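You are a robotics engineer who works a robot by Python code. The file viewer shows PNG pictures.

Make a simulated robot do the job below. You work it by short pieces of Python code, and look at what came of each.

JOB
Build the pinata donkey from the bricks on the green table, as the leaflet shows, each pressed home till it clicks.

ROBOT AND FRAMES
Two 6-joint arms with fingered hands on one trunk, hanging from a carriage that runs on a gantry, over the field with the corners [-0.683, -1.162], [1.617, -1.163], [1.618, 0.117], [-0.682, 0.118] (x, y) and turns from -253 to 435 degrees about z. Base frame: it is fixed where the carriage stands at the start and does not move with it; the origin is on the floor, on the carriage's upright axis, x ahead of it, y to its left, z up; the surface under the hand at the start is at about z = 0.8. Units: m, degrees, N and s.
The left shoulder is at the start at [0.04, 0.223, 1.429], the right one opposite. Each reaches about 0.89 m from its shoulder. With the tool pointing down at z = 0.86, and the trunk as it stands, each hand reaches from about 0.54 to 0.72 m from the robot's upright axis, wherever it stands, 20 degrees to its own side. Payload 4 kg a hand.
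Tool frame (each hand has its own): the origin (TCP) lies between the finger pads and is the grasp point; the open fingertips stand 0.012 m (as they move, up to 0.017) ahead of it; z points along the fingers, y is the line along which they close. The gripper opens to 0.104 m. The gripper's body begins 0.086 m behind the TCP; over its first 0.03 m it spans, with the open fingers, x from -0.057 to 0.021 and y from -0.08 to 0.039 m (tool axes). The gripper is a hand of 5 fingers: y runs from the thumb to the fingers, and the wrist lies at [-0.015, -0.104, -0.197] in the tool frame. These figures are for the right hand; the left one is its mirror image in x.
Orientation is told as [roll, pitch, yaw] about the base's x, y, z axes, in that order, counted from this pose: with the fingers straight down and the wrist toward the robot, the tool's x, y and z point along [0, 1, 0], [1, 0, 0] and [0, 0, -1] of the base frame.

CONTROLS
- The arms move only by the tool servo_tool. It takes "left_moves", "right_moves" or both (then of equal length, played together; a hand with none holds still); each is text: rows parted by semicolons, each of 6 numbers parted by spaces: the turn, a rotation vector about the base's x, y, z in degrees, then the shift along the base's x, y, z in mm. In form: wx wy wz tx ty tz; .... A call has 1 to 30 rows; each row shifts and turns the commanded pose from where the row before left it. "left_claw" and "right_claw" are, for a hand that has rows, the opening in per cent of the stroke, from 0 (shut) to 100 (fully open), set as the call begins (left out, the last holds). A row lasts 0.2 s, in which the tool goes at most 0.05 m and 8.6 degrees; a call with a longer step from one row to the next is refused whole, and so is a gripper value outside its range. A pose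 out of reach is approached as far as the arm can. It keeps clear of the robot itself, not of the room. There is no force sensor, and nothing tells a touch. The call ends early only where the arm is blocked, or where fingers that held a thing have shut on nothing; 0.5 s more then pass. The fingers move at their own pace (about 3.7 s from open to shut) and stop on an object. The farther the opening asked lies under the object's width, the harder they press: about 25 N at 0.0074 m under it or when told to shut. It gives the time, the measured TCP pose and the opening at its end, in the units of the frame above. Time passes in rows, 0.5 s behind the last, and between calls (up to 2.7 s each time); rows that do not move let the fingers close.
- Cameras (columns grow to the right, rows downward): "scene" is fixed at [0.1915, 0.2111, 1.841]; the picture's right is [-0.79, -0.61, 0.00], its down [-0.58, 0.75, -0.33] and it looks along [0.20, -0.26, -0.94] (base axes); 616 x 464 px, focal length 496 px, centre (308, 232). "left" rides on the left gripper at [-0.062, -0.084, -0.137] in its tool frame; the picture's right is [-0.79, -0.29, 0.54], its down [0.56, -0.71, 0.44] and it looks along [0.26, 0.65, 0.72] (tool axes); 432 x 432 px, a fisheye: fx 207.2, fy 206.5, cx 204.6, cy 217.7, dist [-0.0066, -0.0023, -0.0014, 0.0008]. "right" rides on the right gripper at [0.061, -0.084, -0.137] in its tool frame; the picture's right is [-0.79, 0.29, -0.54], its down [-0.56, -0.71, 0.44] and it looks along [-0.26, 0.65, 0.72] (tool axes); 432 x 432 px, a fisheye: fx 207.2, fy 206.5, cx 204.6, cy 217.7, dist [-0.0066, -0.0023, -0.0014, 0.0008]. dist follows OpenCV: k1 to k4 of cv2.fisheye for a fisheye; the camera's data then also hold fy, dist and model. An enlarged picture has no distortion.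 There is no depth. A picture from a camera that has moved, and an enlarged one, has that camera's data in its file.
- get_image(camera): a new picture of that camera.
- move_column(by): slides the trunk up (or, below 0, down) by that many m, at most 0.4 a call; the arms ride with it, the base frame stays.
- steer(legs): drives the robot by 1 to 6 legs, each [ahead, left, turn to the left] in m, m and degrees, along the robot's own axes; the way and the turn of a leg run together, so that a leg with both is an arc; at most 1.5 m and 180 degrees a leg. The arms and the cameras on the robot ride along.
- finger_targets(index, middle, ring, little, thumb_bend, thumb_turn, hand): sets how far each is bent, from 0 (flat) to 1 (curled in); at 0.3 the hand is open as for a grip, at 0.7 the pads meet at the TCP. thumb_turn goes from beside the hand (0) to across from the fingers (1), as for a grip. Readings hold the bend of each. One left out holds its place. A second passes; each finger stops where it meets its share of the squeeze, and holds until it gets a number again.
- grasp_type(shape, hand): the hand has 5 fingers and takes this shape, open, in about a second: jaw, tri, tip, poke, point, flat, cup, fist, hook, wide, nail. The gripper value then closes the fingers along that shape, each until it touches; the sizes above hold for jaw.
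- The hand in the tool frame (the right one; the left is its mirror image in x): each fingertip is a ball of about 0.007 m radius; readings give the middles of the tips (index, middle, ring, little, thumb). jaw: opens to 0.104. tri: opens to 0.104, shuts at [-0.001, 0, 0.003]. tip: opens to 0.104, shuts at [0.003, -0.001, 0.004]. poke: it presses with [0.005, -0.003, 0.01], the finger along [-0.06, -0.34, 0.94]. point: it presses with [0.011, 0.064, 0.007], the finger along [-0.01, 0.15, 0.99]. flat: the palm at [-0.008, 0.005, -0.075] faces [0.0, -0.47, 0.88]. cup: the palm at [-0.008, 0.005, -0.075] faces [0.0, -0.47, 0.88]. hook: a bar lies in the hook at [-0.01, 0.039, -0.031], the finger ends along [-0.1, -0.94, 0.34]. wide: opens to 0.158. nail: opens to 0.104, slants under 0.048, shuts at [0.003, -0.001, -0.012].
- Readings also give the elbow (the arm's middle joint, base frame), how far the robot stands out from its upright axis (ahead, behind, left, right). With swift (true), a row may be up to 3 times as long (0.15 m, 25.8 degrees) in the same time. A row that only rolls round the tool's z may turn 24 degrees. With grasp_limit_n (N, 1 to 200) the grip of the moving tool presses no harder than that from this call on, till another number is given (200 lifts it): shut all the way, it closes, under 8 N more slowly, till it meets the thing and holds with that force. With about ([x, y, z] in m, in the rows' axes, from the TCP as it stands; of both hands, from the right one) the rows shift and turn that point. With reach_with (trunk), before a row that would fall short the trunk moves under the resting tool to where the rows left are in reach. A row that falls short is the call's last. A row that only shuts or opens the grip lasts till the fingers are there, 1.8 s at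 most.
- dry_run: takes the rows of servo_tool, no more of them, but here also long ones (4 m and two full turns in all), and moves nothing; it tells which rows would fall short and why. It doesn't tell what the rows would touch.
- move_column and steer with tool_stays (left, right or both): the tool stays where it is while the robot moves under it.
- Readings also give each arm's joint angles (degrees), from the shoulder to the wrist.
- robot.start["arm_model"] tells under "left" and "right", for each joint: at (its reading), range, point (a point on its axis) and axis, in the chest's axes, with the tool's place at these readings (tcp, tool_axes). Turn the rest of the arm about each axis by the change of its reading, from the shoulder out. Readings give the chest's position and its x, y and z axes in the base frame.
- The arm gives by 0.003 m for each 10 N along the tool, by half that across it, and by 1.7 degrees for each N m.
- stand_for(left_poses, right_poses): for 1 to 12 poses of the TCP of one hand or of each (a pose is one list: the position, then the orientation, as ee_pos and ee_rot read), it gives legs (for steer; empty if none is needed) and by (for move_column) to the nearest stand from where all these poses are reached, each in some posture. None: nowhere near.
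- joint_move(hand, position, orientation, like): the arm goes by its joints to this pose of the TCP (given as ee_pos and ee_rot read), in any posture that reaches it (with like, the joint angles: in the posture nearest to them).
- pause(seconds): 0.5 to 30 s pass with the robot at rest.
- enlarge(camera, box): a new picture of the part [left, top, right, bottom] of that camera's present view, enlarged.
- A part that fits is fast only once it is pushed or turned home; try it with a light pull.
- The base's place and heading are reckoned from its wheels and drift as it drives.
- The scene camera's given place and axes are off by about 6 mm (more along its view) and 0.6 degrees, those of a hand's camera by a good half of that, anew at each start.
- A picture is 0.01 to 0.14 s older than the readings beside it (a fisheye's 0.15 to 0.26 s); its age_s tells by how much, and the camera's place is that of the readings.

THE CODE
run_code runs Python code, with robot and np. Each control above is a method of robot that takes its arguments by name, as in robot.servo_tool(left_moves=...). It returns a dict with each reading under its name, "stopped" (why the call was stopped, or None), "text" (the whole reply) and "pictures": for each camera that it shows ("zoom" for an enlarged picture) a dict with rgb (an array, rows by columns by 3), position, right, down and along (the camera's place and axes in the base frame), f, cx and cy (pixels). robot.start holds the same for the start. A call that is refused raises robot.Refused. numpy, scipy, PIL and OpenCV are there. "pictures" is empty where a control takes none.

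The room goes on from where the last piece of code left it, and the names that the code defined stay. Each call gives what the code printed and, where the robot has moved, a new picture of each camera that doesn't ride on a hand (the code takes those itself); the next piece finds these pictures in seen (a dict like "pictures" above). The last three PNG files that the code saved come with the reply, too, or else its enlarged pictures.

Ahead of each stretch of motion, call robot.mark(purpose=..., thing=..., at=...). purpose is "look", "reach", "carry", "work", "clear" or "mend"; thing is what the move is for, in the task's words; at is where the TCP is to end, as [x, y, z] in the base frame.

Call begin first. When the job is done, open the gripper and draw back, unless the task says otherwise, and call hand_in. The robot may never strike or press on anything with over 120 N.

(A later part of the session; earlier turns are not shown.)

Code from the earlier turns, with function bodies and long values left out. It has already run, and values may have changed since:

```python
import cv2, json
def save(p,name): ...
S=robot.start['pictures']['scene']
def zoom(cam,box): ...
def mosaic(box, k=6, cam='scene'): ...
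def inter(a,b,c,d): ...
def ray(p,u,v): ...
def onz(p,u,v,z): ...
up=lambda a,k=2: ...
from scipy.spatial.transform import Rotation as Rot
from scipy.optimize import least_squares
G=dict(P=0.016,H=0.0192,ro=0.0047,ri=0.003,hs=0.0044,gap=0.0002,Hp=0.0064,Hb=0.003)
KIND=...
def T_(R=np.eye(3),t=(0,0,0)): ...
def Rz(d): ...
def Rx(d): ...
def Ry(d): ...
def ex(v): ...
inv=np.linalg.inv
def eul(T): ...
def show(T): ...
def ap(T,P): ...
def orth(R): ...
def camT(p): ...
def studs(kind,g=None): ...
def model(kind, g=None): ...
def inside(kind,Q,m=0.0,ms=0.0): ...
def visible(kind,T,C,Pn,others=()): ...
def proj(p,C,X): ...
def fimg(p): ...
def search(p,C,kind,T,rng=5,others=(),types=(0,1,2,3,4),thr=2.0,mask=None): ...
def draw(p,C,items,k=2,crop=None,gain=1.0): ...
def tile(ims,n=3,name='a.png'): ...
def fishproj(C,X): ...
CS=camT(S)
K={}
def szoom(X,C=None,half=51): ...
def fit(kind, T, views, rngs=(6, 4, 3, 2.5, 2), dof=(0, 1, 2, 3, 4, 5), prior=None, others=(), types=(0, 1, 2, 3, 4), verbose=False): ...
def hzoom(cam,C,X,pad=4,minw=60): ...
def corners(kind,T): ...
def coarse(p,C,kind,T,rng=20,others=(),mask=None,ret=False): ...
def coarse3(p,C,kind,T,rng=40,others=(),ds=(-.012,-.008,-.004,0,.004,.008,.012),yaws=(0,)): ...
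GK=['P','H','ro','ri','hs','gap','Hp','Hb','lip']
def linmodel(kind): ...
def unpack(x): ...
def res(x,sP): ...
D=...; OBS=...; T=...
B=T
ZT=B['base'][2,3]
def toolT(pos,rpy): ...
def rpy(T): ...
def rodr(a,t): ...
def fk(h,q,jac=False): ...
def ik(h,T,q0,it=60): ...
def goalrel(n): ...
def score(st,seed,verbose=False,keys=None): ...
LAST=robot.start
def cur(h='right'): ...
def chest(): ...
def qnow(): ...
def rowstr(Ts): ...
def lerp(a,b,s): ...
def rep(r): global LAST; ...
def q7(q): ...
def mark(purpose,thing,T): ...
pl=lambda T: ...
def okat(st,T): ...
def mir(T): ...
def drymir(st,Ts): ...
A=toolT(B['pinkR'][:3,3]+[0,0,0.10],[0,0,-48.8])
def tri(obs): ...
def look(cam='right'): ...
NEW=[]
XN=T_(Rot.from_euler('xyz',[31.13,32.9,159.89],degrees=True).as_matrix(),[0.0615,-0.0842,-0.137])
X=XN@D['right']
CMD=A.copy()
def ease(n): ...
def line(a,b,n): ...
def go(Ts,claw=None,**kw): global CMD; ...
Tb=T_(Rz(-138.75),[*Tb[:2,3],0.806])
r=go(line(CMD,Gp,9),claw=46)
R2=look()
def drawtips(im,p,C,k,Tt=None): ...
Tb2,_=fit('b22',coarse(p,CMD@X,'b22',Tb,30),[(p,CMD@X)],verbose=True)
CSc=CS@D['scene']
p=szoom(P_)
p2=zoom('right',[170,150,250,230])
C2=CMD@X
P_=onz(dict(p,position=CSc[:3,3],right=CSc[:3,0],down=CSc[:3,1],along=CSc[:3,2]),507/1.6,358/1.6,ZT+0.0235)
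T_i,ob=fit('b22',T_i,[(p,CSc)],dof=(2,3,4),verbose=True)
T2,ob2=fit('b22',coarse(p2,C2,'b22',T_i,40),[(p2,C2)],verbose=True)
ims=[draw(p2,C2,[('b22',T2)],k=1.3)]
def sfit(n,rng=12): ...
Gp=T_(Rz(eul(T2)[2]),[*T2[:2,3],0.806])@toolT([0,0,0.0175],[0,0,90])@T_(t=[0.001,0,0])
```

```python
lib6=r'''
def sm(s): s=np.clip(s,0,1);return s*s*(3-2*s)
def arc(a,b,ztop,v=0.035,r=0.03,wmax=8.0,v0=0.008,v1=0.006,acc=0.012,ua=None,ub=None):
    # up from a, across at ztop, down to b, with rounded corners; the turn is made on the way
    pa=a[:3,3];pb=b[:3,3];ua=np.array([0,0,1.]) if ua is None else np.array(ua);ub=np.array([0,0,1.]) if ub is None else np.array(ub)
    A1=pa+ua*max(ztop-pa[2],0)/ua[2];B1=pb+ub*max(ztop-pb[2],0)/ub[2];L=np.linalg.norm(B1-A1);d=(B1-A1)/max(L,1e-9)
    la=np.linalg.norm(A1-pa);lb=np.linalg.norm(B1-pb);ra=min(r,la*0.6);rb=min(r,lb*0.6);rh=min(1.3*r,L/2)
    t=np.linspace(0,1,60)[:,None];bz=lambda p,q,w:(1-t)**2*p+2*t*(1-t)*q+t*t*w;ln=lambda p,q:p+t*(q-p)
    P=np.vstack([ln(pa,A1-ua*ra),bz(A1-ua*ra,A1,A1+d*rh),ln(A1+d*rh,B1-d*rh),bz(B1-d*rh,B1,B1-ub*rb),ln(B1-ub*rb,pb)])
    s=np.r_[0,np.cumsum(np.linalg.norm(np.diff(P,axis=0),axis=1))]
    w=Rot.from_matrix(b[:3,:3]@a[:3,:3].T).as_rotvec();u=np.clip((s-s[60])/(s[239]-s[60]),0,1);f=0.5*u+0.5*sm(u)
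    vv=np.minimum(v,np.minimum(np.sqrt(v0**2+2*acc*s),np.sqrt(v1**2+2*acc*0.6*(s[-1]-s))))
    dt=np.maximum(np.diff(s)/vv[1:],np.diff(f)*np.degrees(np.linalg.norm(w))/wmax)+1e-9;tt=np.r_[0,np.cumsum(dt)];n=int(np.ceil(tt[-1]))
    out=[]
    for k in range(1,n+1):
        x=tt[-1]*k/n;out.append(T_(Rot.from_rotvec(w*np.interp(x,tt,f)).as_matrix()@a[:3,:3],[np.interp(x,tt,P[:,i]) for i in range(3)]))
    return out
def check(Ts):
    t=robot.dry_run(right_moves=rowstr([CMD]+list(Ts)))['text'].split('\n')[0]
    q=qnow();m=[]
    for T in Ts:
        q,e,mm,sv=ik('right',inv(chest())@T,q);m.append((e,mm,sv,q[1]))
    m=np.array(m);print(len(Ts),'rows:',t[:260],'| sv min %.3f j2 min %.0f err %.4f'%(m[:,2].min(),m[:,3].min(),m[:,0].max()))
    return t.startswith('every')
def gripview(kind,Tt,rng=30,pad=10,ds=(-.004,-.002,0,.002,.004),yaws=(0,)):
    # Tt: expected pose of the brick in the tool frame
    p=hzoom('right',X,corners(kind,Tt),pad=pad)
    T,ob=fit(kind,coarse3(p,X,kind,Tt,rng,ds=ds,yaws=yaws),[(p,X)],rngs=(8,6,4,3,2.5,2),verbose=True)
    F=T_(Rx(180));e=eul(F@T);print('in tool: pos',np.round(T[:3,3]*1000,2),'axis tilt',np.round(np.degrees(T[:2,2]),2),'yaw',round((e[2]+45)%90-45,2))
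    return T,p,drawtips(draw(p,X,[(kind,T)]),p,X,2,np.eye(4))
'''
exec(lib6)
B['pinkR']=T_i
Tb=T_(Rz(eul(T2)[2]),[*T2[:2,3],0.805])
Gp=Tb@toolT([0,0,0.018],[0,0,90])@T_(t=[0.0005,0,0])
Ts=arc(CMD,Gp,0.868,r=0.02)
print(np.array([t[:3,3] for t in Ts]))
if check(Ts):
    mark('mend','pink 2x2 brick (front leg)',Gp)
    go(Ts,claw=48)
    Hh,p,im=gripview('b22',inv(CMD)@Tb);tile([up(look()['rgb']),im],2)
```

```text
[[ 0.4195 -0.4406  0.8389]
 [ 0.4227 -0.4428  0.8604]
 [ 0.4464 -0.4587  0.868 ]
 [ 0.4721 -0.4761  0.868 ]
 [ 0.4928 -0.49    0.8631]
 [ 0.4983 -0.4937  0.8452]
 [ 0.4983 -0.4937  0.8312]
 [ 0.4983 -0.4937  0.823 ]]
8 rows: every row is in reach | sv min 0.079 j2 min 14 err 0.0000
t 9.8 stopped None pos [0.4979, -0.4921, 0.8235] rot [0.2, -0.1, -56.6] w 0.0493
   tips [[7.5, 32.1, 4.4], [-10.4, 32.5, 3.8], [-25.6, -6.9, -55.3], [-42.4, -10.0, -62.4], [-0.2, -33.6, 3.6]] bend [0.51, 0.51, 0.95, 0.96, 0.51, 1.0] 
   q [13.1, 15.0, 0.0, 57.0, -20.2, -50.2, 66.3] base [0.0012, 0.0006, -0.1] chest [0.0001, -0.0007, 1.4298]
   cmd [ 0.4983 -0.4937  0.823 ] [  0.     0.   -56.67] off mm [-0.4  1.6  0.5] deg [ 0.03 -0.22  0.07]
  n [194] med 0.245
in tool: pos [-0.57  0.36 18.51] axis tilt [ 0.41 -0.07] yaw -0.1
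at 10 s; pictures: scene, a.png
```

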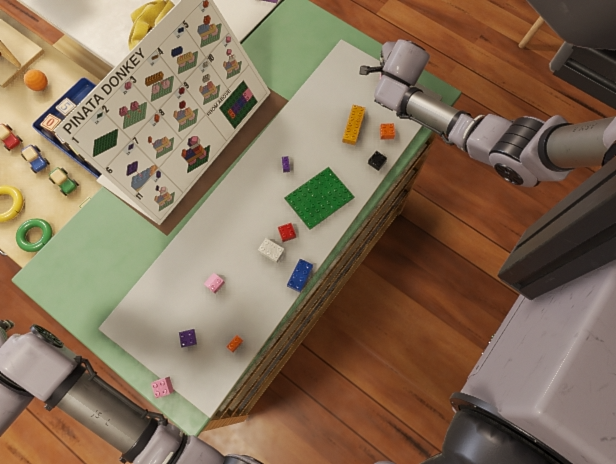

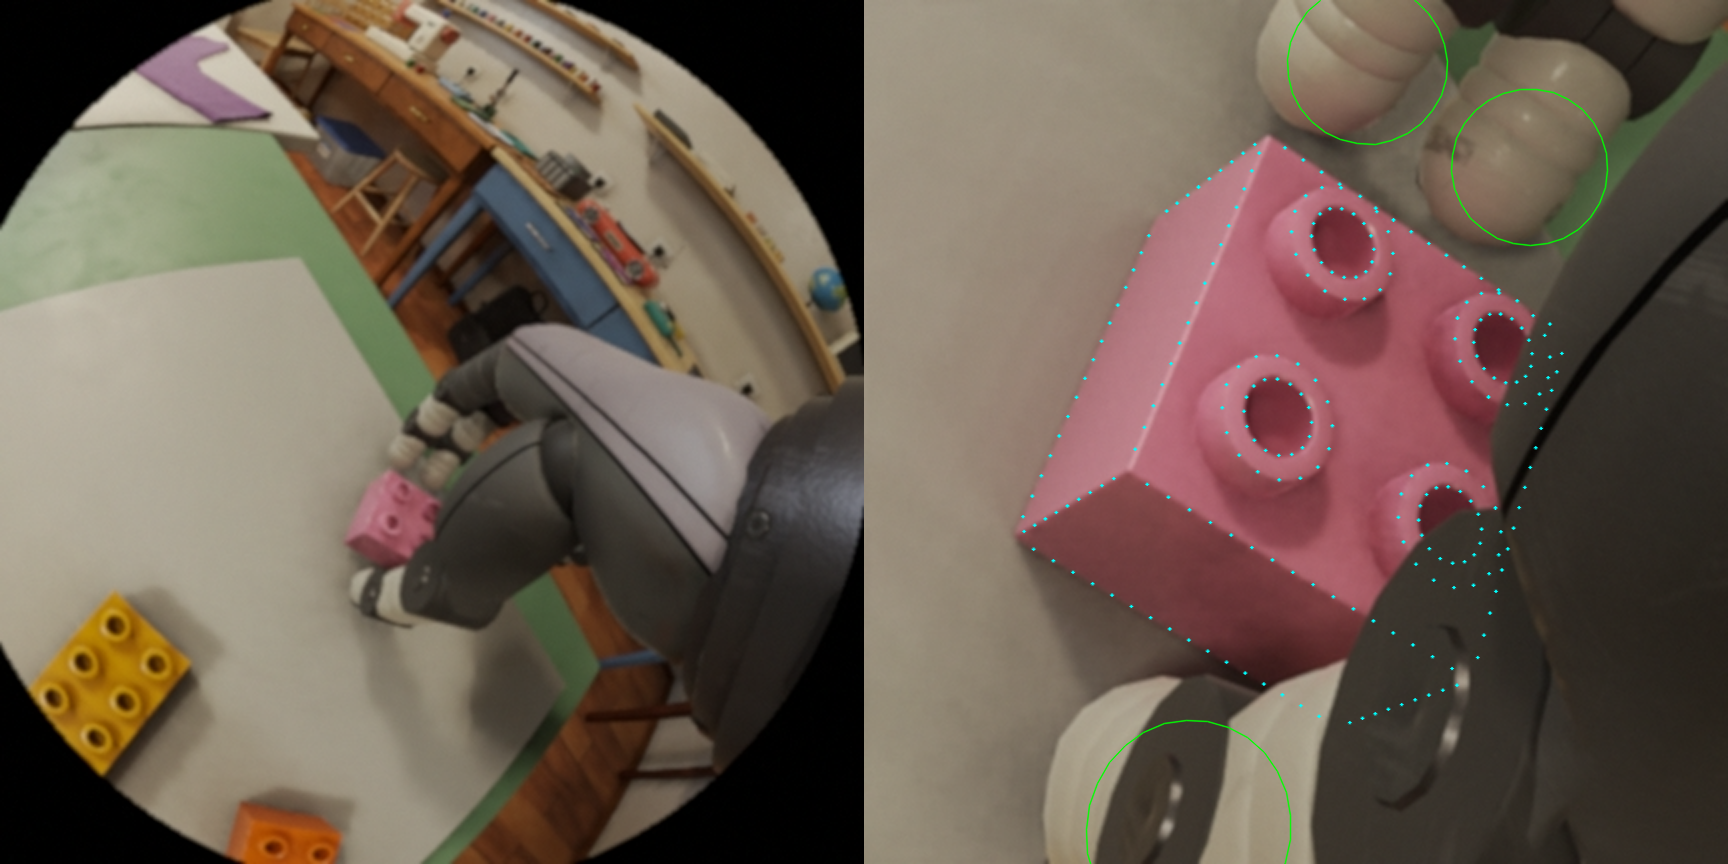

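```python
mark('reach','pink 2x2 brick (front leg)',CMD)
go([CMD],claw=0)
Hh,p,im=gripview('b22',Hh,yaws=(-4,-2,0,2,4));tile([up(look()['rgb']),im],2)
```

```text
t 11.5 stopped None pos [0.4975, -0.4922, 0.8235] rot [0.1, -0.1, -56.6] w 0.0226
   tips [[6.9, 19.5, 4.2], [-10.1, 19.0, 4.5], [-26.5, -6.4, -61.0], [-41.4, -10.1, -64.9], [0.0, -21.9, 3.2]] bend [0.61, 0.61, 0.98, 0.99, 0.59, 1.0] 
   q [13.0, 15.0, 0.0, 57.1, -20.2, -50.2, 66.3] base [0.0012, 0.0006, -0.1] chest [0.0001, -0.0007, 1.4298]
   cmd [ 0.4983 -0.4937  0.823 ] [  0.     0.   -56.67] off mm [-0.8  1.5  0.5] deg [-0.03 -0.14  0.07]
  n [165] med 0.324
in tool: pos [-1.53  0.72 18.16] axis tilt [ 1.27 -0.07] yaw -0.2
at 12 s; pictures: scene, a.png
```

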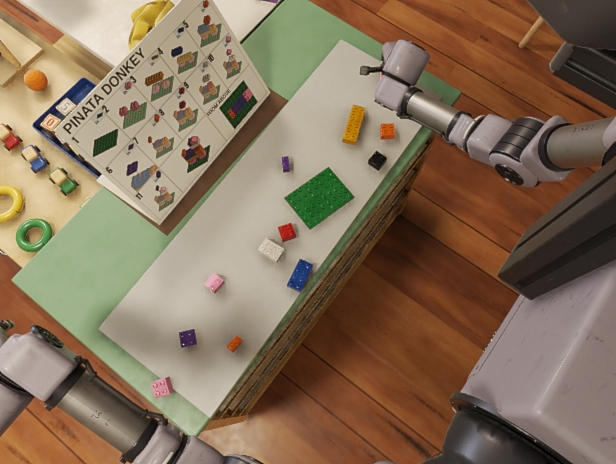

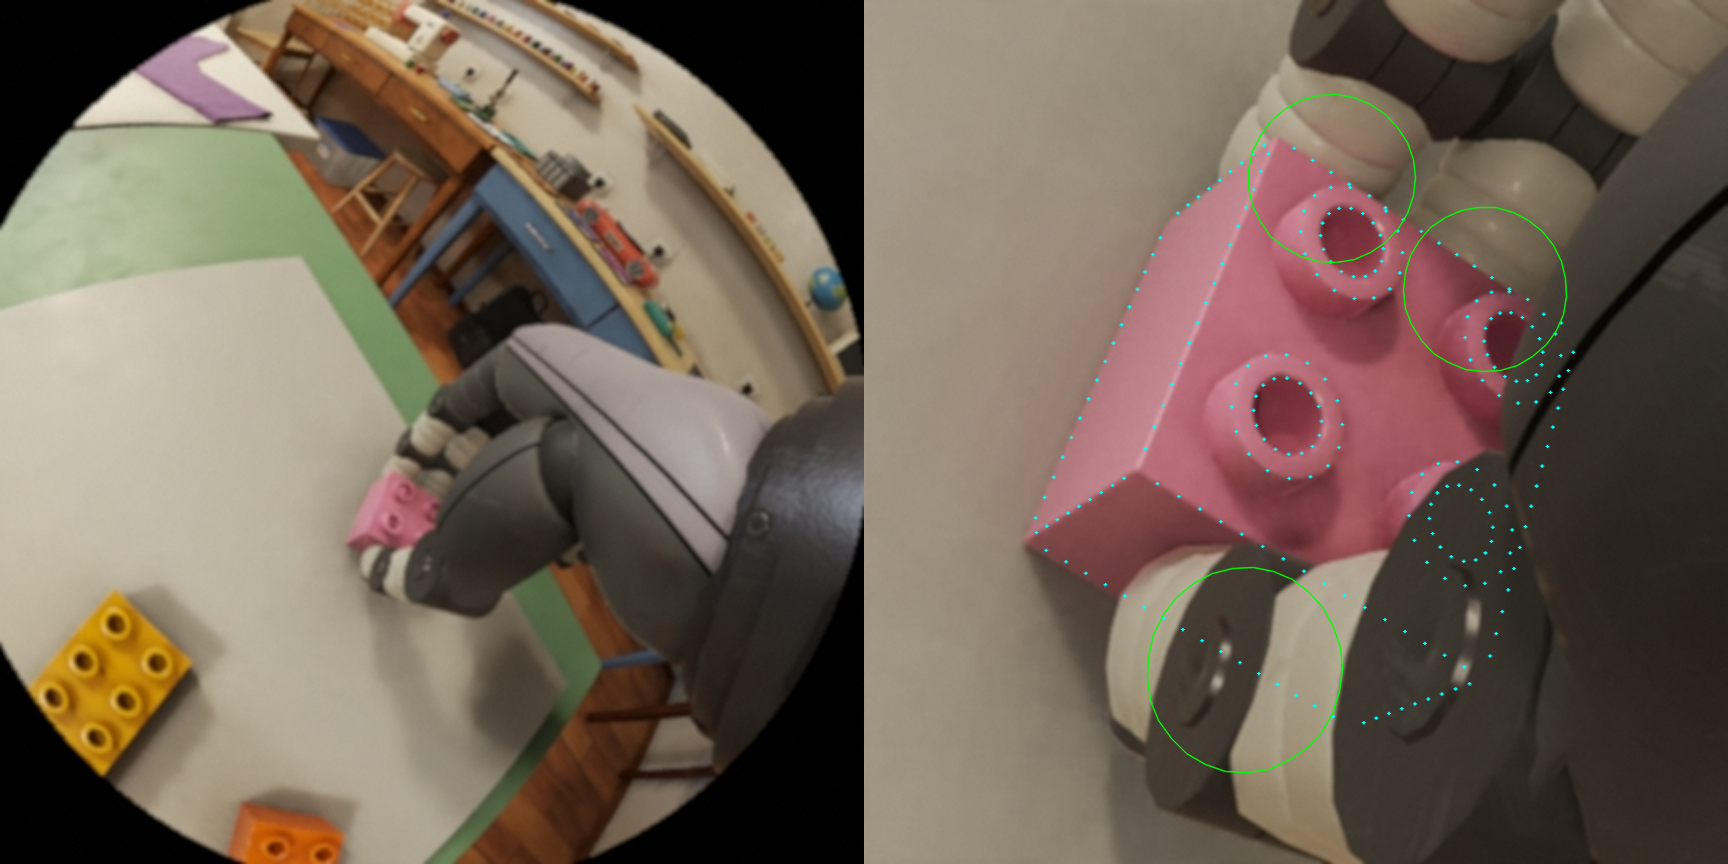

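```python
H0=Hh.copy()
Tgt=B['base']@goalrel('pinkR')@inv(Hh);Hov=T_(t=[0,0,0.045])@toolT(Tgt[:3,3],[0,0,rpy(Tgt)[2]])
ChN=T_(Rz(23),[-0.09,0.11,0])
Pre=inv(ChN)@Hov;print(Pre[:3,3],rpy(Pre))
def legs_for(rel):
    th=np.radians(eul(rel)[2]);V=np.array([[np.sin(th),np.cos(th)-1],[1-np.cos(th),np.sin(th)]])/th if abs(th)>1e-4 else np.eye(2)
    a=np.linalg.solve(V,rel[:2,3]);return [[float(a[0]),float(a[1]),float(np.degrees(th))]]
Ts=arc(CMD,Pre,Pre[2,3],v1=0.015)
if check(Ts):
    mark('carry','pink 2x2 brick (front leg)',Tgt)
    go(Ts)
    Hh,p,im=gripview('b22',Hh)
    if np.linalg.norm(Hh[:3,3]-H0[:3,3])<0.004 and LAST['right_gripper_width']>0.015:
        rep(robot.steer(legs=legs_for(ChN)))
        Hh,p,im2=gripview('b22',Hh)
        tile([up(look()['rgb']),im2],2)
    else: tile([up(look()['rgb']),im],2)
```

```text
[ 0.372  -0.4678  0.8757] [  0.       0.     -38.2619]
7 rows: every row is in reach | sv min 0.083 j2 min 15 err 0.0000
t 13.4 stopped None pos [0.3719, -0.4669, 0.8768] rot [0.1, 0.0, -38.3] w 0.0219
   tips [[6.9, 19.5, 4.2], [-10.1, 19.0, 4.5], [-27.1, -3.9, -66.1], [-43.7, -7.2, -70.1], [0.0, -21.9, 3.2]] bend [0.61, 0.61, 1.0, 1.0, 0.59, 1.0] 
   q [-18.1, 24.9, 0.0, 98.9, -5.6, -54.7, 54.1] base [0.0012, 0.0006, -0.1] chest [0.0002, -0.0006, 1.4298]
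   cmd [ 0.372  -0.4678  0.8757] [  0.     0.   -38.26] off mm [-0.1  0.9  1.1] deg [ 0.08 -0.06 -0.04]
  n [161] med 0.183
in tool: pos [-1.14 -0.27 17.1 ] axis tilt [1.2  0.43] yaw -0.27
t 15.3 stopped None pos [0.4333, -0.1735, 0.8756] rot [0.1, 0.2, -15.3] w 0.0219
   tips [[6.9, 19.5, 4.2], [-10.1, 19.0, 4.5], [-27.1, -3.9, -66.1], [-43.7, -7.2, -70.1], [0.0, -21.9, 3.2]] bend [0.61, 0.61, 1.0, 1.0, 0.59, 1.0] 
   q [-18.2, 25.1, 0.0, 99.0, -5.4, -54.8, 54.1] base [-0.091, 0.1119, 23.0] chest [-0.0906, 0.1116, 1.4298]
  n [162] med 0.282
in tool: pos [-0.87 -0.73 16.56] axis tilt [1.14 0.6 ] yaw -0.4
at 15 s; pictures: scene, a.png
```

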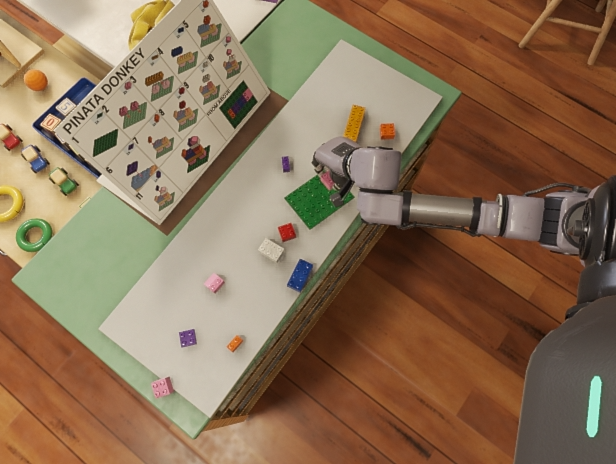

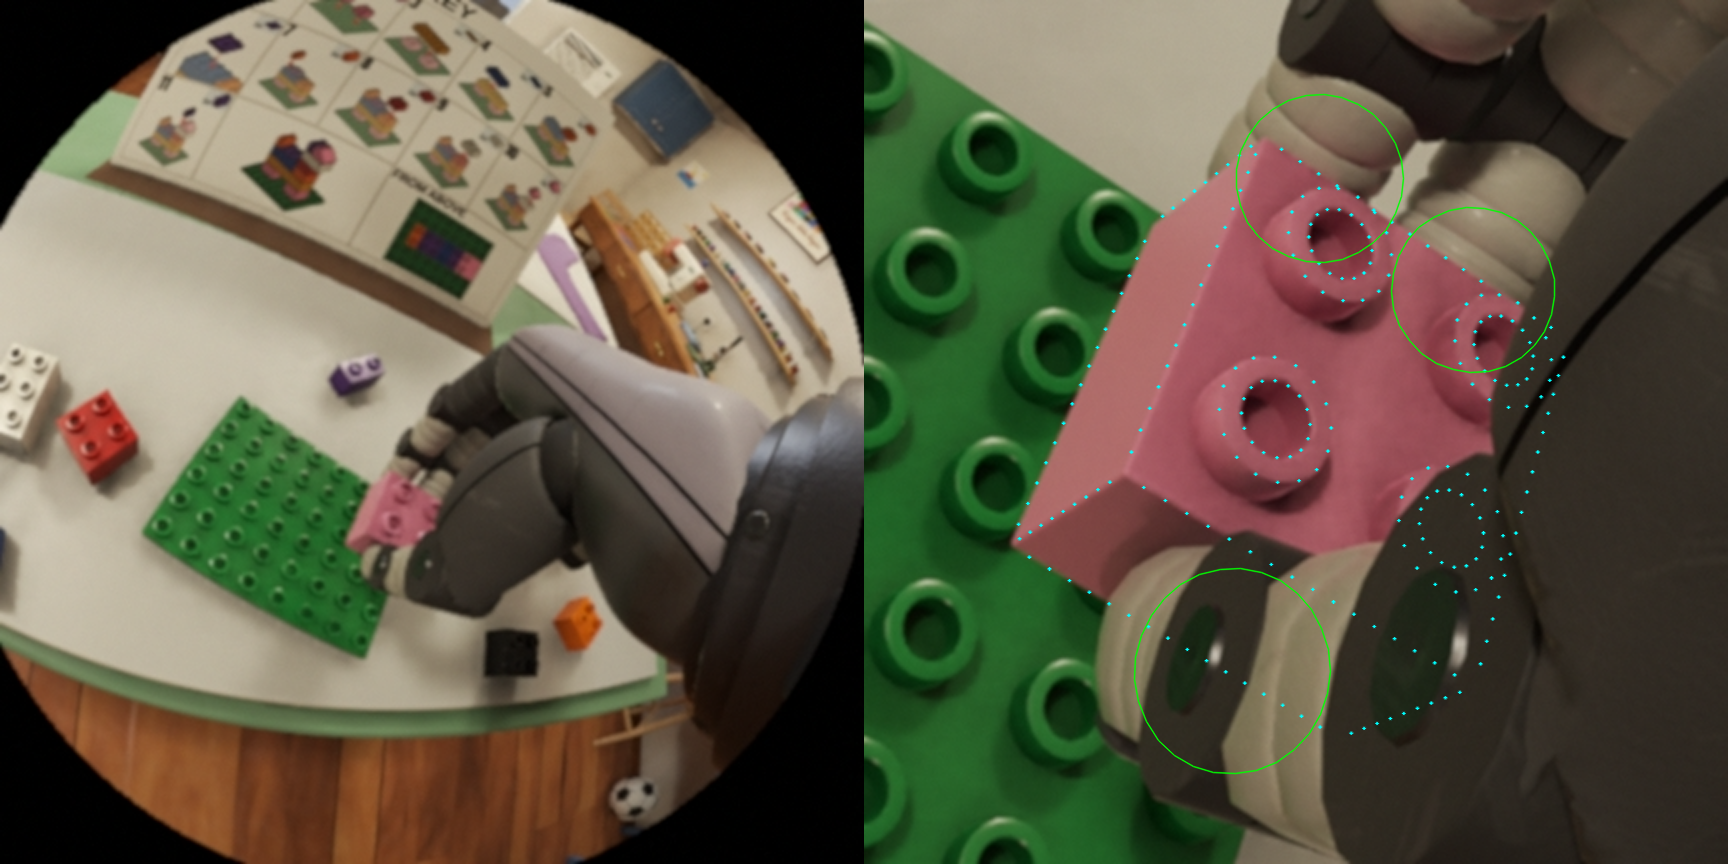

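```python
lib7=r'''
HUE=dict(base=(45,80,70),pinkR=(162,186,55),pinkL=(162,186,55),slope=(162,186,40),yellow=(14,28,140),blue=(100,122,70),orange=(4,17,140),tail=(4,17,140),red=(172,186,90),ear=(124,152,70),saddle=(124,152,70))
def cmask(p,n,d=4):
    if n not in HUE: return None
    h=cv2.cvtColor(cv2.GaussianBlur(p['rgb'],(0,0),1),cv2.COLOR_RGB2HSV).astype(int);a,b,s=HUE[n]
    m=(((h[...,0]-a)%180)<=b-a)&(h[...,1]>s)&(h[...,2]>22)
    m=cv2.morphologyEx(m.astype(np.uint8),cv2.MORPH_OPEN,np.ones((3,3),np.uint8))
    return cv2.dilate(m,cv2.getStructuringElement(cv2.MORPH_ELLIPSE,(2*d+1,2*d+1)))>0
def wm(p,n,d=4):
    fimg(p);q=dict(p);q['mask']=cmask(p,n,d);return q
PLACED=[]
def pose(n): return B['base']@goalrel(n) if n in PLACED else B[n]
def near(n,T,extra=()): return [(K[m],pose(m)) for m in ['base']+PLACED if m!=n and np.linalg.norm(pose(m)[:3,3]-T[:3,3])<0.15]+list(extra)
def locate(C,items,extra=(),rngs=(7,5,3,2.5,2)):
    # items: list of (name, picture); gives the camera's pose in the scene frame
    items=[(n,wm(p,n)) for n,p in items];Ms={n:model(K[n])[0] for n,p in items};x=np.zeros(6);C0=C.copy()
    for rng in rngs:
        ob=[search(p,C0@ex(x),K[n],pose(n),rng,near(n,pose(n),extra),mask=p['mask']) for n,p in items]
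        Xs=[ap(pose(n),Ms[n][o[0]]) for (n,p),o in zip(items,ob)]
        def res(x):
            C=C0@ex(x);return np.concatenate([((proj(p,C,Xw)-o[1])*o[2]).sum(1)*o[3] for (n,p),o,Xw in zip(items,ob,Xs)])
        s=least_squares(res,x,loss='cauchy',f_scale=max(0.5,rng/4),x_scale=[.005]*3+[.001]*3);x=s.x
    print('  locate n',[len(o[0]) for o in ob],'med',np.round(np.median(abs(s.fun)),3))
    return C0@ex(x)
def handloc(names,Tt=None,extra=(),rng=30):
    C=(CMD if Tt is None else Tt)@X;C=WO@C;items=[]
    for n in names:
        p=hzoom('right',C,corners(K[n],pose(n)),pad=6,minw=40);items.append((n,p))
    n,p=items[0];T=coarse3(wm(p,n),C,K[n],pose(n),rng,near(n,pose(n),extra),ds=(-.004,-.002,0,.002,.004));C=pose(n)@inv(T)@C
    C=locate(C,items[:1],extra,rngs=(6,4))
    return locate(C,items,extra),items
'''
exec(lib7)
WO=np.eye(4)
CMD=T_(Rz(23.05),[-0.0908,0.1122,0])@CMD;print(CMD[:3,3],rpy(CMD))
C,items=handloc(['red','base','ear'],extra=[('b22',CMD@Hh)])
Tw=C@inv(X);print('tool in scene frame',Tw[:3,3],rpy(Tw))
ps=szoom((Tw@Hh)[:3,3],CSc)
Tb,ob=fit('b22',Tw@Hh,[(wm(p,'pinkR'),C),(wm(ps,'pinkR'),CSc)],verbose=True)
print('in tool',show(inv(Tw)@Tb));print('to goal',show(inv(B['base']@goalrel('pinkR'))@Tb))
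tile([draw(items[1][1],C,[('base',B['base']),('b22',Tb)]),draw(p,C,[('b22',Tb),('base',B['base'])]),draw(ps,CSc,[('b22',Tb),('base',B['base'])],k=4)[928-432:928+432,1232-432:1232+432],up(ps['rgb'],1.4)],2)
```

```text
[ 0.4347 -0.1726  0.8757] [  0.       0.     -15.2119]
  locate n [221] med 0.349
  locate n [213, 1506, 86] med 0.278
tool in scene frame [ 0.4364 -0.1738  0.8771] [  0.1262   0.2041 -15.2649]
  n [135, 121] med 0.522
in tool pos [-0.08 -2.89 13.78] rpy [ 178.5     2.33 -179.21]
to goal pos [-2.78 -2.97 50.81] rpy [-1.71 -2.21 -0.59]
at 15 s; pictures: a.png
```

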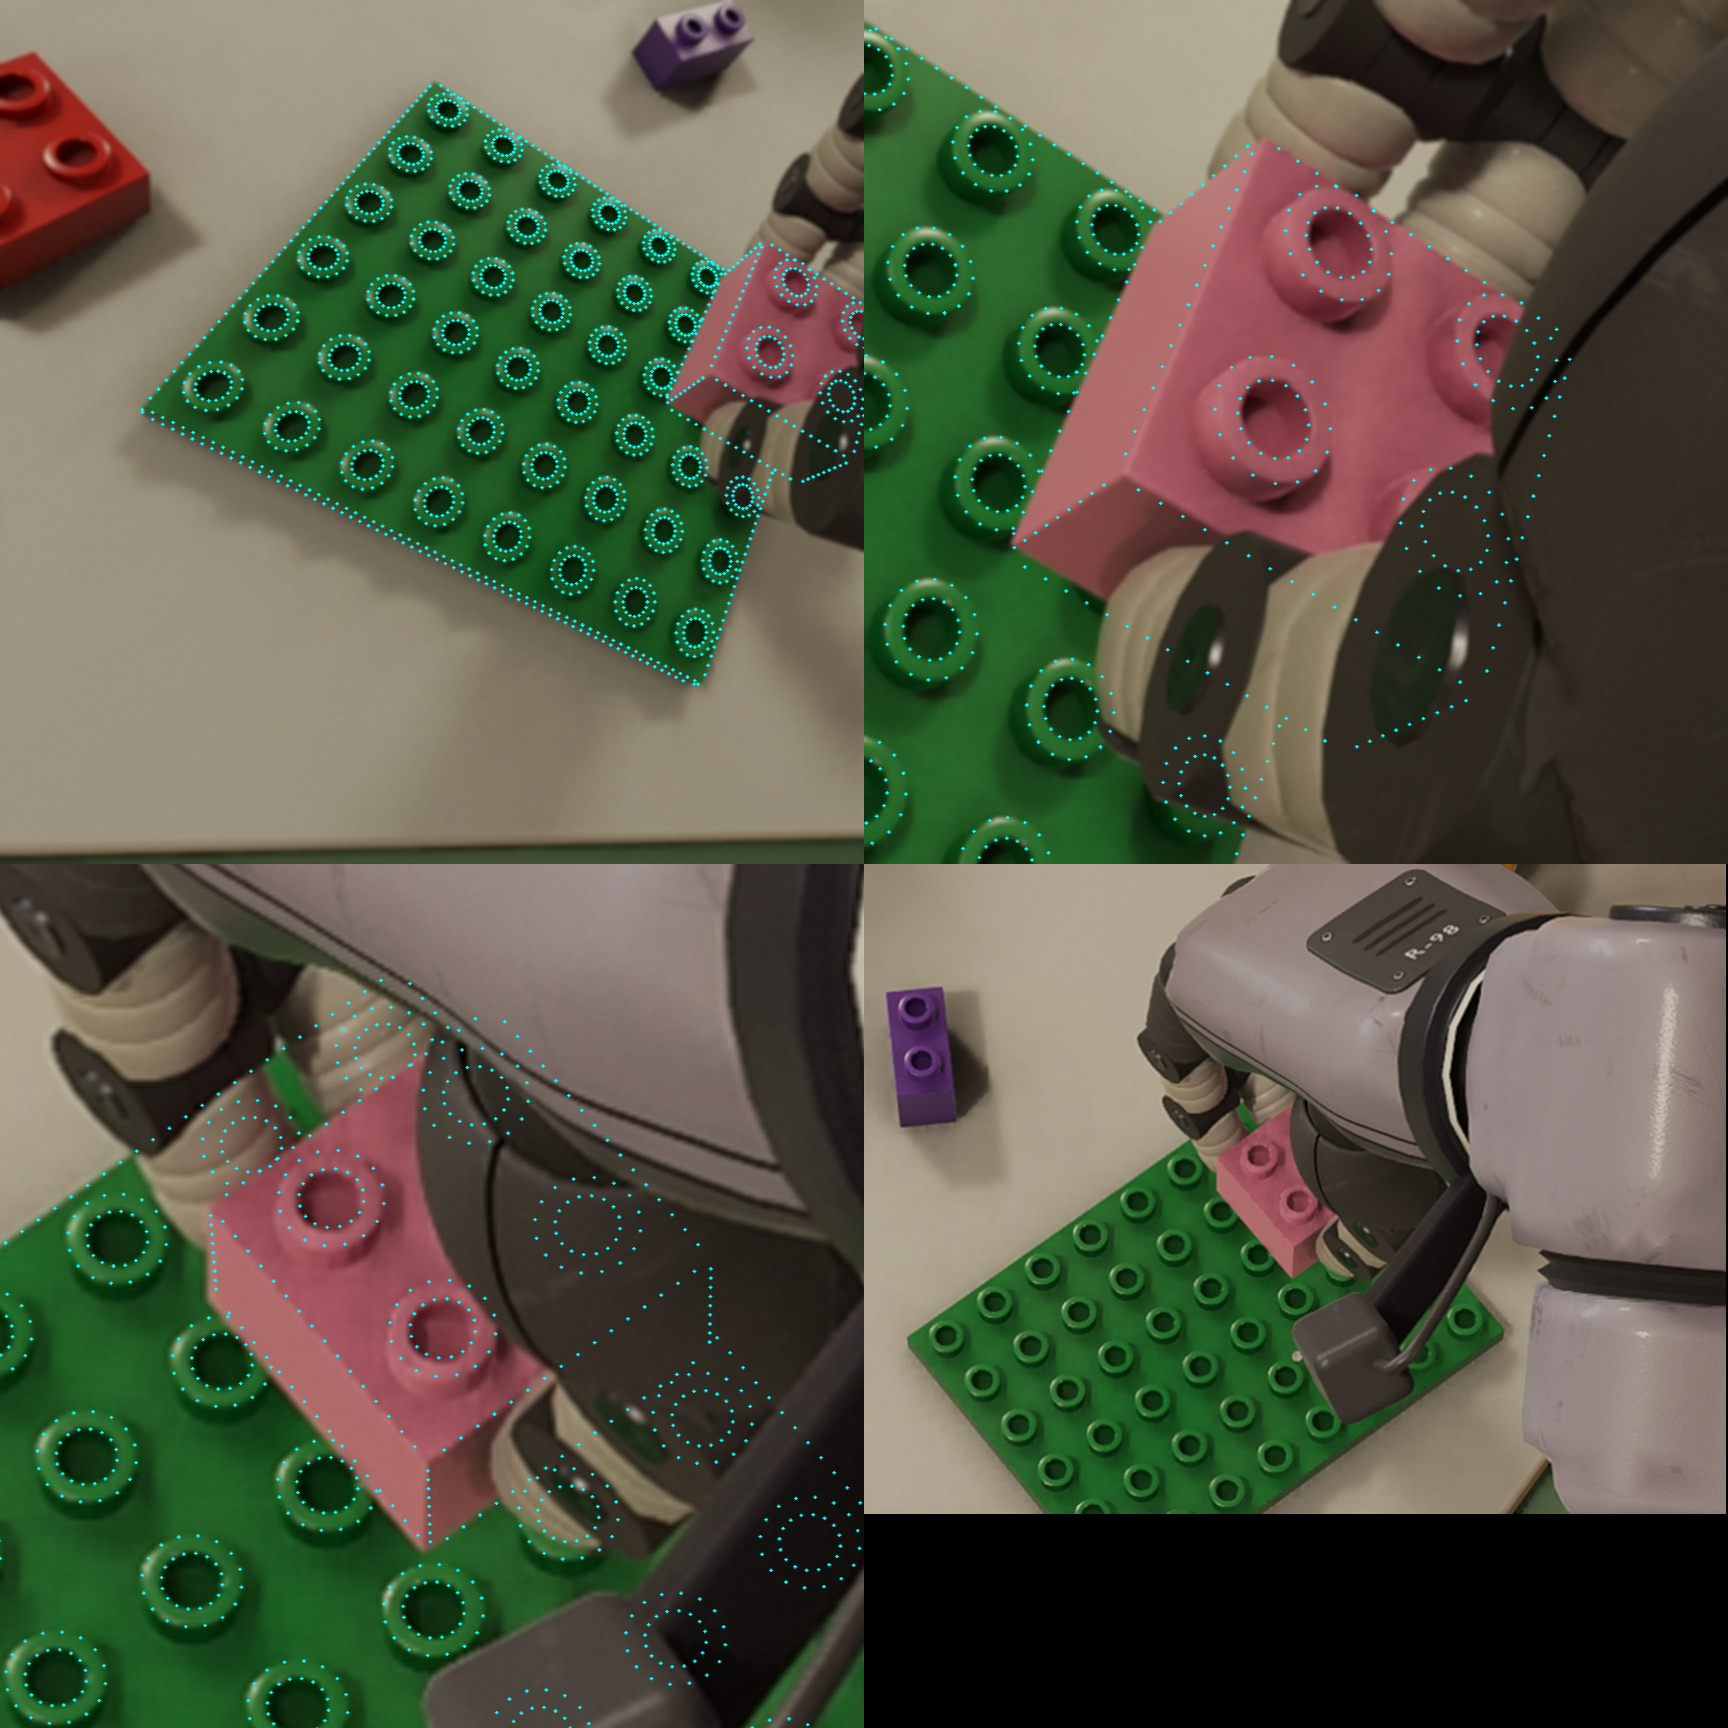

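```python
pa=hzoom('right',X,ap(Hh,[[-.008,-.008,.022]]),pad=0,minw=36)
pb=hzoom('right',C,ap(B['base'],[[-.056,-.04,.008]]),pad=0,minw=36)
pc=hzoom('right',C,ap(B['base'],[[0,-.036,.008]]),pad=0,minw=36)
pd=hzoom('right',C,ap(B['red'],[[0,0,.012]]),pad=0,minw=46)
print(pa['f'],pb['f'],p['f'])
tile([up((255*(q['rgb']/255.)**0.7).astype(np.uint8)) for q in (pa,pb,pc,pd)],2)
```

```text
1611.6 1488.9 1075.2
at 15 s; pictures: a.png
```

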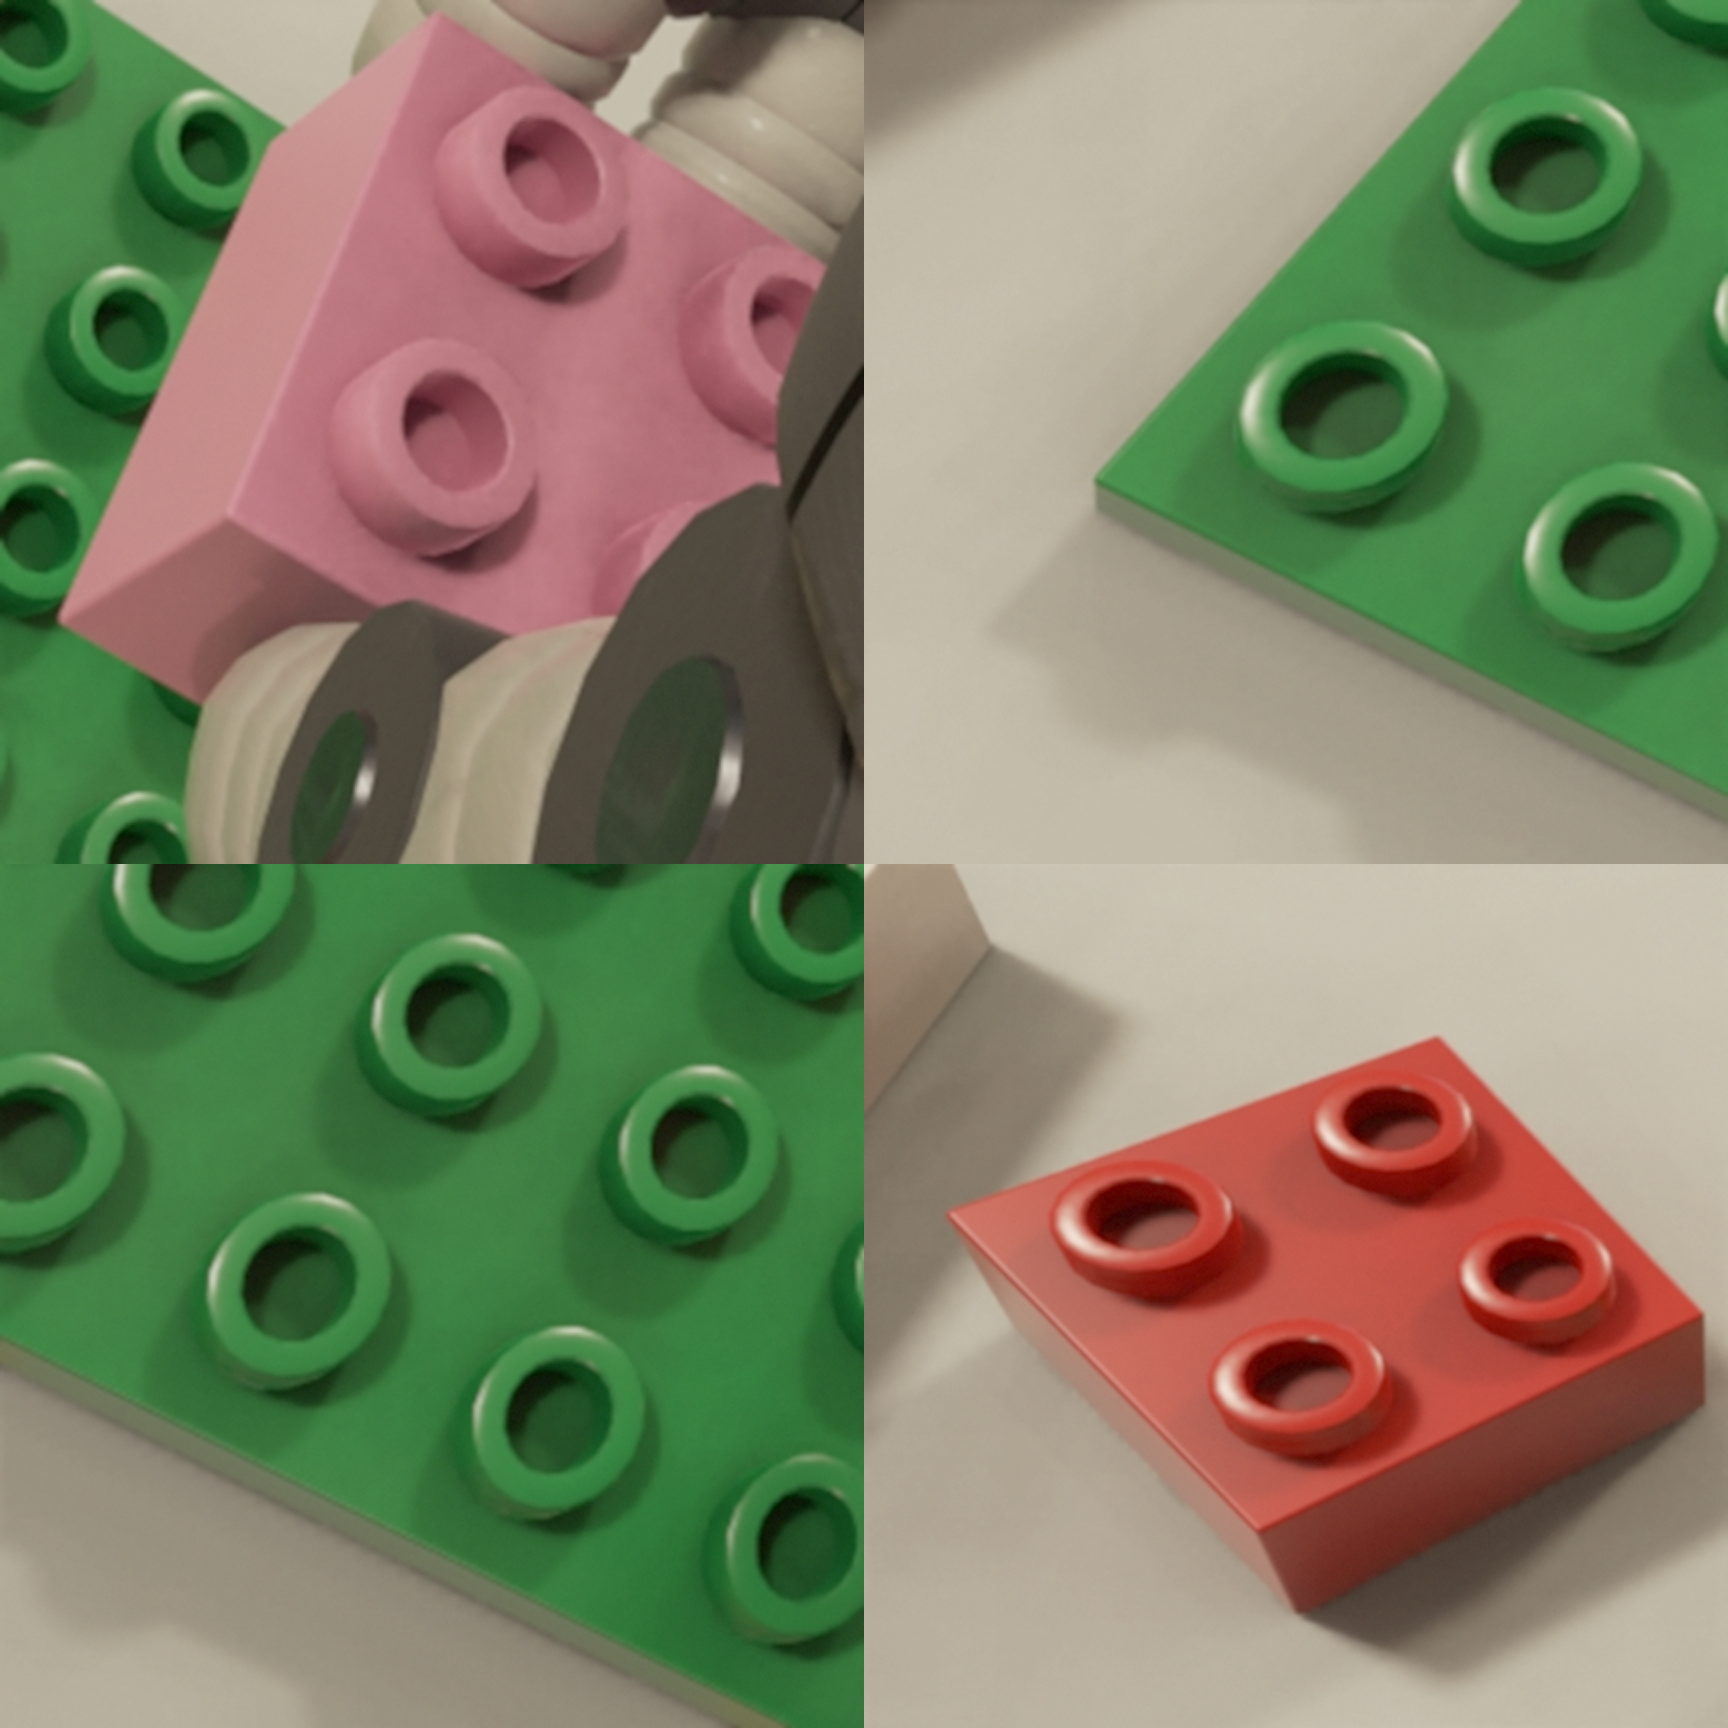

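```python
GAM=1.0
def fimg(p):
    if p.get('gam')!=GAM:
        a=cv2.GaussianBlur((p['rgb'].astype(np.float32)/128)**GAM*128/GAM,(0,0),0.7);p['fi']=a;p['gam']=GAM
    return p['fi']
ph=hzoom('right',X,corners('b22',Hh),pad=3)
VV=[(n,q,camT(q)@D['right'],T[n]) for n,q,o in NEW]+[('pinkR',p2,C2,T2),('red',pd,C,B['red']),('pinkR',ph,X,Hh),('pinkR',pa,X,Hh),('base',items[1][1],C,B['base'])]+[(n,q,camT(q)@D[q['cam']],B[n]) for n,q,o in OBS if q['cam']!='scene' and n not in('black',)]
VV[0]=('pinkR',NEW[0][1],VV[0][2],T_(Rz(-138.7),[.4192,-.4409,.8062]))
G0=dict(G)
for GAM in (1.0,2.2):
    G.update(G0)
    for it in range(2):
        F=[]
        for i,(n,q,Cq,Tq) in enumerate(VV):
            qq=wm(q,n);Tq,ob=fit(K[n],coarse(qq,Cq,K[n],Tq,15),[(qq,Cq)],rngs=(5,3,2));F.append((n,q,Cq,Tq,ob[0]));VV[i]=(n,q,Cq,Tq)
        LMo={k:linmodel(k) for k in KIND}
        def rs(x):
            r=[]
            for i,(n,q,Cq,Tq,o) in enumerate(F):
                P0,J=LMo[K[n]];Pn=P0[o[0]]+np.tensordot(x[:9],J[:,o[0]],1)
                r.append(((proj(q,Cq,ap(Tq@ex(x[9+6*i:15+6*i]),Pn))-o[1])*o[2]).sum(1)*o[3])
            return np.concatenate(r+[x[:9]/np.array([1e-6]+[.003]*8)])
        s=least_squares(rs,np.zeros(9+6*len(F)),loss='cauchy',f_scale=0.4,x_scale=1e-3)
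        for k,d in zip(GK,s.x[:9]): G[k]+=d
        G['P']=0.016
    print(GAM,np.median(abs(s.fun)),len(s.fun),{k:float(round(G[k]*1000,3)) for k in GK})
    for i,(n,q,Cq,Tq,o) in enumerate(F[:8]): print('   ',n,show(Tq@ex(s.x[9+6*i:15+6*i])))
```

```text
1.0 0.20756307258938236 6981 {'P': 16.0, 'H': 18.898, 'ro': 4.65, 'ri': 2.867, 'hs': 4.247, 'gap': 0.592, 'Hp': 6.214, 'Hb': 6.654, 'lip': 7.267}
    pinkR pos [ 419.24 -440.89  806.2 ] rpy [  -0.14   -0.44 -138.7 ]
    orange pos [ 415.63 -376.21  806.56] rpy [  -0.33   -1.36 -141.25]
    yellow pos [ 488.79 -343.64  805.39] rpy [ -0.75   0.19 -68.64]
    pinkR pos [ 497.94 -494.    805.22] rpy [   0.02   -0.15 -146.63]
    red pos [449.79 -34.25 806.23] rpy [  -0.36    0.07 -122.62]
    pinkR pos [-0.99 -0.51 16.81] rpy [ 179.43    1.29 -179.59]
    pinkR pos [-0.96 -0.62 16.6 ] rpy [ 179.45    1.35 -179.52]
    base pos [ 444.2  -145.7   805.66] rpy [   0.07   -0.1  -105.46]
2.2 0.1465964631371659 6862 {'P': 16.0, 'H': 18.724, 'ro': 4.621, 'ri': 2.957, 'hs': 4.164, 'gap': 0.555, 'Hp': 6.546, 'Hb': 7.779, 'lip': 7.267}
    pinkR pos [ 419.25 -440.96  806.12] rpy [  -0.32   -0.37 -138.73]
    orange pos [ 416.   -375.96  806.69] rpy [  -0.31   -0.26 -141.16]
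    yellow pos [ 488.87 -343.6   805.84] rpy [ -0.51   0.13 -68.65]
    pinkR pos [ 497.99 -493.94  805.46] rpy [  -0.03   -0.05 -146.67]
    red pos [449.94 -34.27 806.4 ] rpy [  -0.04    0.11 -122.63]
    pinkR pos [-1.02 -0.55 16.57] rpy [ 179.28    1.4  -179.54]
    pinkR pos [-0.99 -0.66 16.4 ] rpy [ 179.27    1.39 -179.49]
    base pos [ 444.23 -145.66  804.74] rpy [   0.03   -0.11 -105.46]
at 15 s; pictures: 195_zoom.png
```

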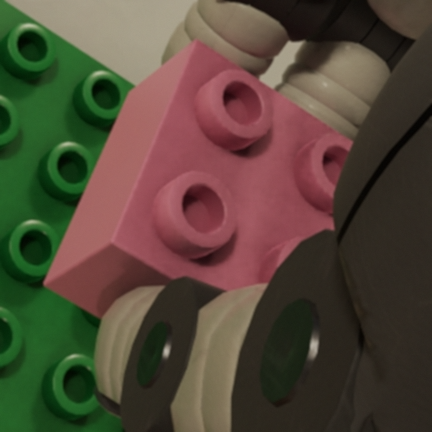

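```python
GAM=1.4
top=B['base'][2,3]+G0['Hb']+G0['hs']
G.update(H=0.01885,ro=0.00464,ri=0.0029,hs=0.00423,gap=0.00058,Hp=0.0062,Hb=0.0062)
B['base'][2,3]=ZT
for n in B:
    if n not in('pinkR','pinkL','black','yellow','orange'):
        q=szoom(B[n][:3,3],CSc);T3,ob=fit(K[n],B[n],[(wm(q,n),CSc)],dof=(2,3,4),rngs=(3,2,2));print(n,np.round((T3-B[n])[:3,3]*1000,2));B[n]=T3
C=locate(C,items+[('base',pb),('base',pc),('base',ph)],extra=[('b22',Tw@Hh)]);Tw=C@inv(X);print(Tw[:3,3],rpy(Tw))
Hh,_=fit('b22',Hh,[(wm(ph,'pinkR'),X),(wm(pa,'pinkR'),X)],verbose=True);print(show(Hh))
Gl=B['base']@goalrel('pinkR')
print('hand ',show(inv(Gl)@Tw@Hh))
q=wm(ps,'pinkR',2)
T3=coarse(q,CSc,'b22',Tw@Hh,8);d=T3[:3,3]-CSc[:3,3];T3[:3,3]+=d*((Tw@Hh)[2,3]-T3[2,3])/d[2]
T3,_=fit('b22',T3,[(q,CSc)],dof=(3,4),rngs=(3,2,2),verbose=True);print('scene',show(inv(Gl)@T3))
T4,_=fit('base',B['base'],[(wm(ps,'base',2),CSc)],dof=(2,3,4),rngs=(3,2,2),verbose=True);print('base',show(inv(B['base'])@T4))
tile([draw(pa,X,[('b22',Hh)]),draw(ps,CSc,[('b22',T3)],k=6)[1392-432:1392+432,1848-432:1848+432]],2)
```

```text
base [0.   0.13 0.  ]
ear [ 0.02 -0.18  0.  ]
red [ 0.05 -0.03  0.  ]
white [ 0.07 -0.01  0.  ]
blue [ 0.07 -0.02  0.  ]
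slope [0.04 0.02 0.  ]
saddle [0.1  0.04 0.  ]
tail [0.04 0.02 0.  ]
  locate n [202, 1499, 84, 129, 220, 173] med 0.214
[ 0.4364 -0.1735  0.8772] [ -0.1246   0.1876 -15.3526]
  n [152, 141] med 0.289
pos [-1.01 -0.56 16.67] rpy [ 179.41    1.37 -179.54]
hand  pos [-1.98 -0.64 47.65] rpy [-0.78 -1.5  -0.35]
  n [140] med 0.273
scene pos [-2.49 -1.69 47.65] rpy [-0.78 -1.5  -0.35]
  n [1225] med 0.154
base pos [-0.01 -0.02  0.  ] rpy [ 0.    0.   -0.01]
at 15 s; pictures: a.png
```

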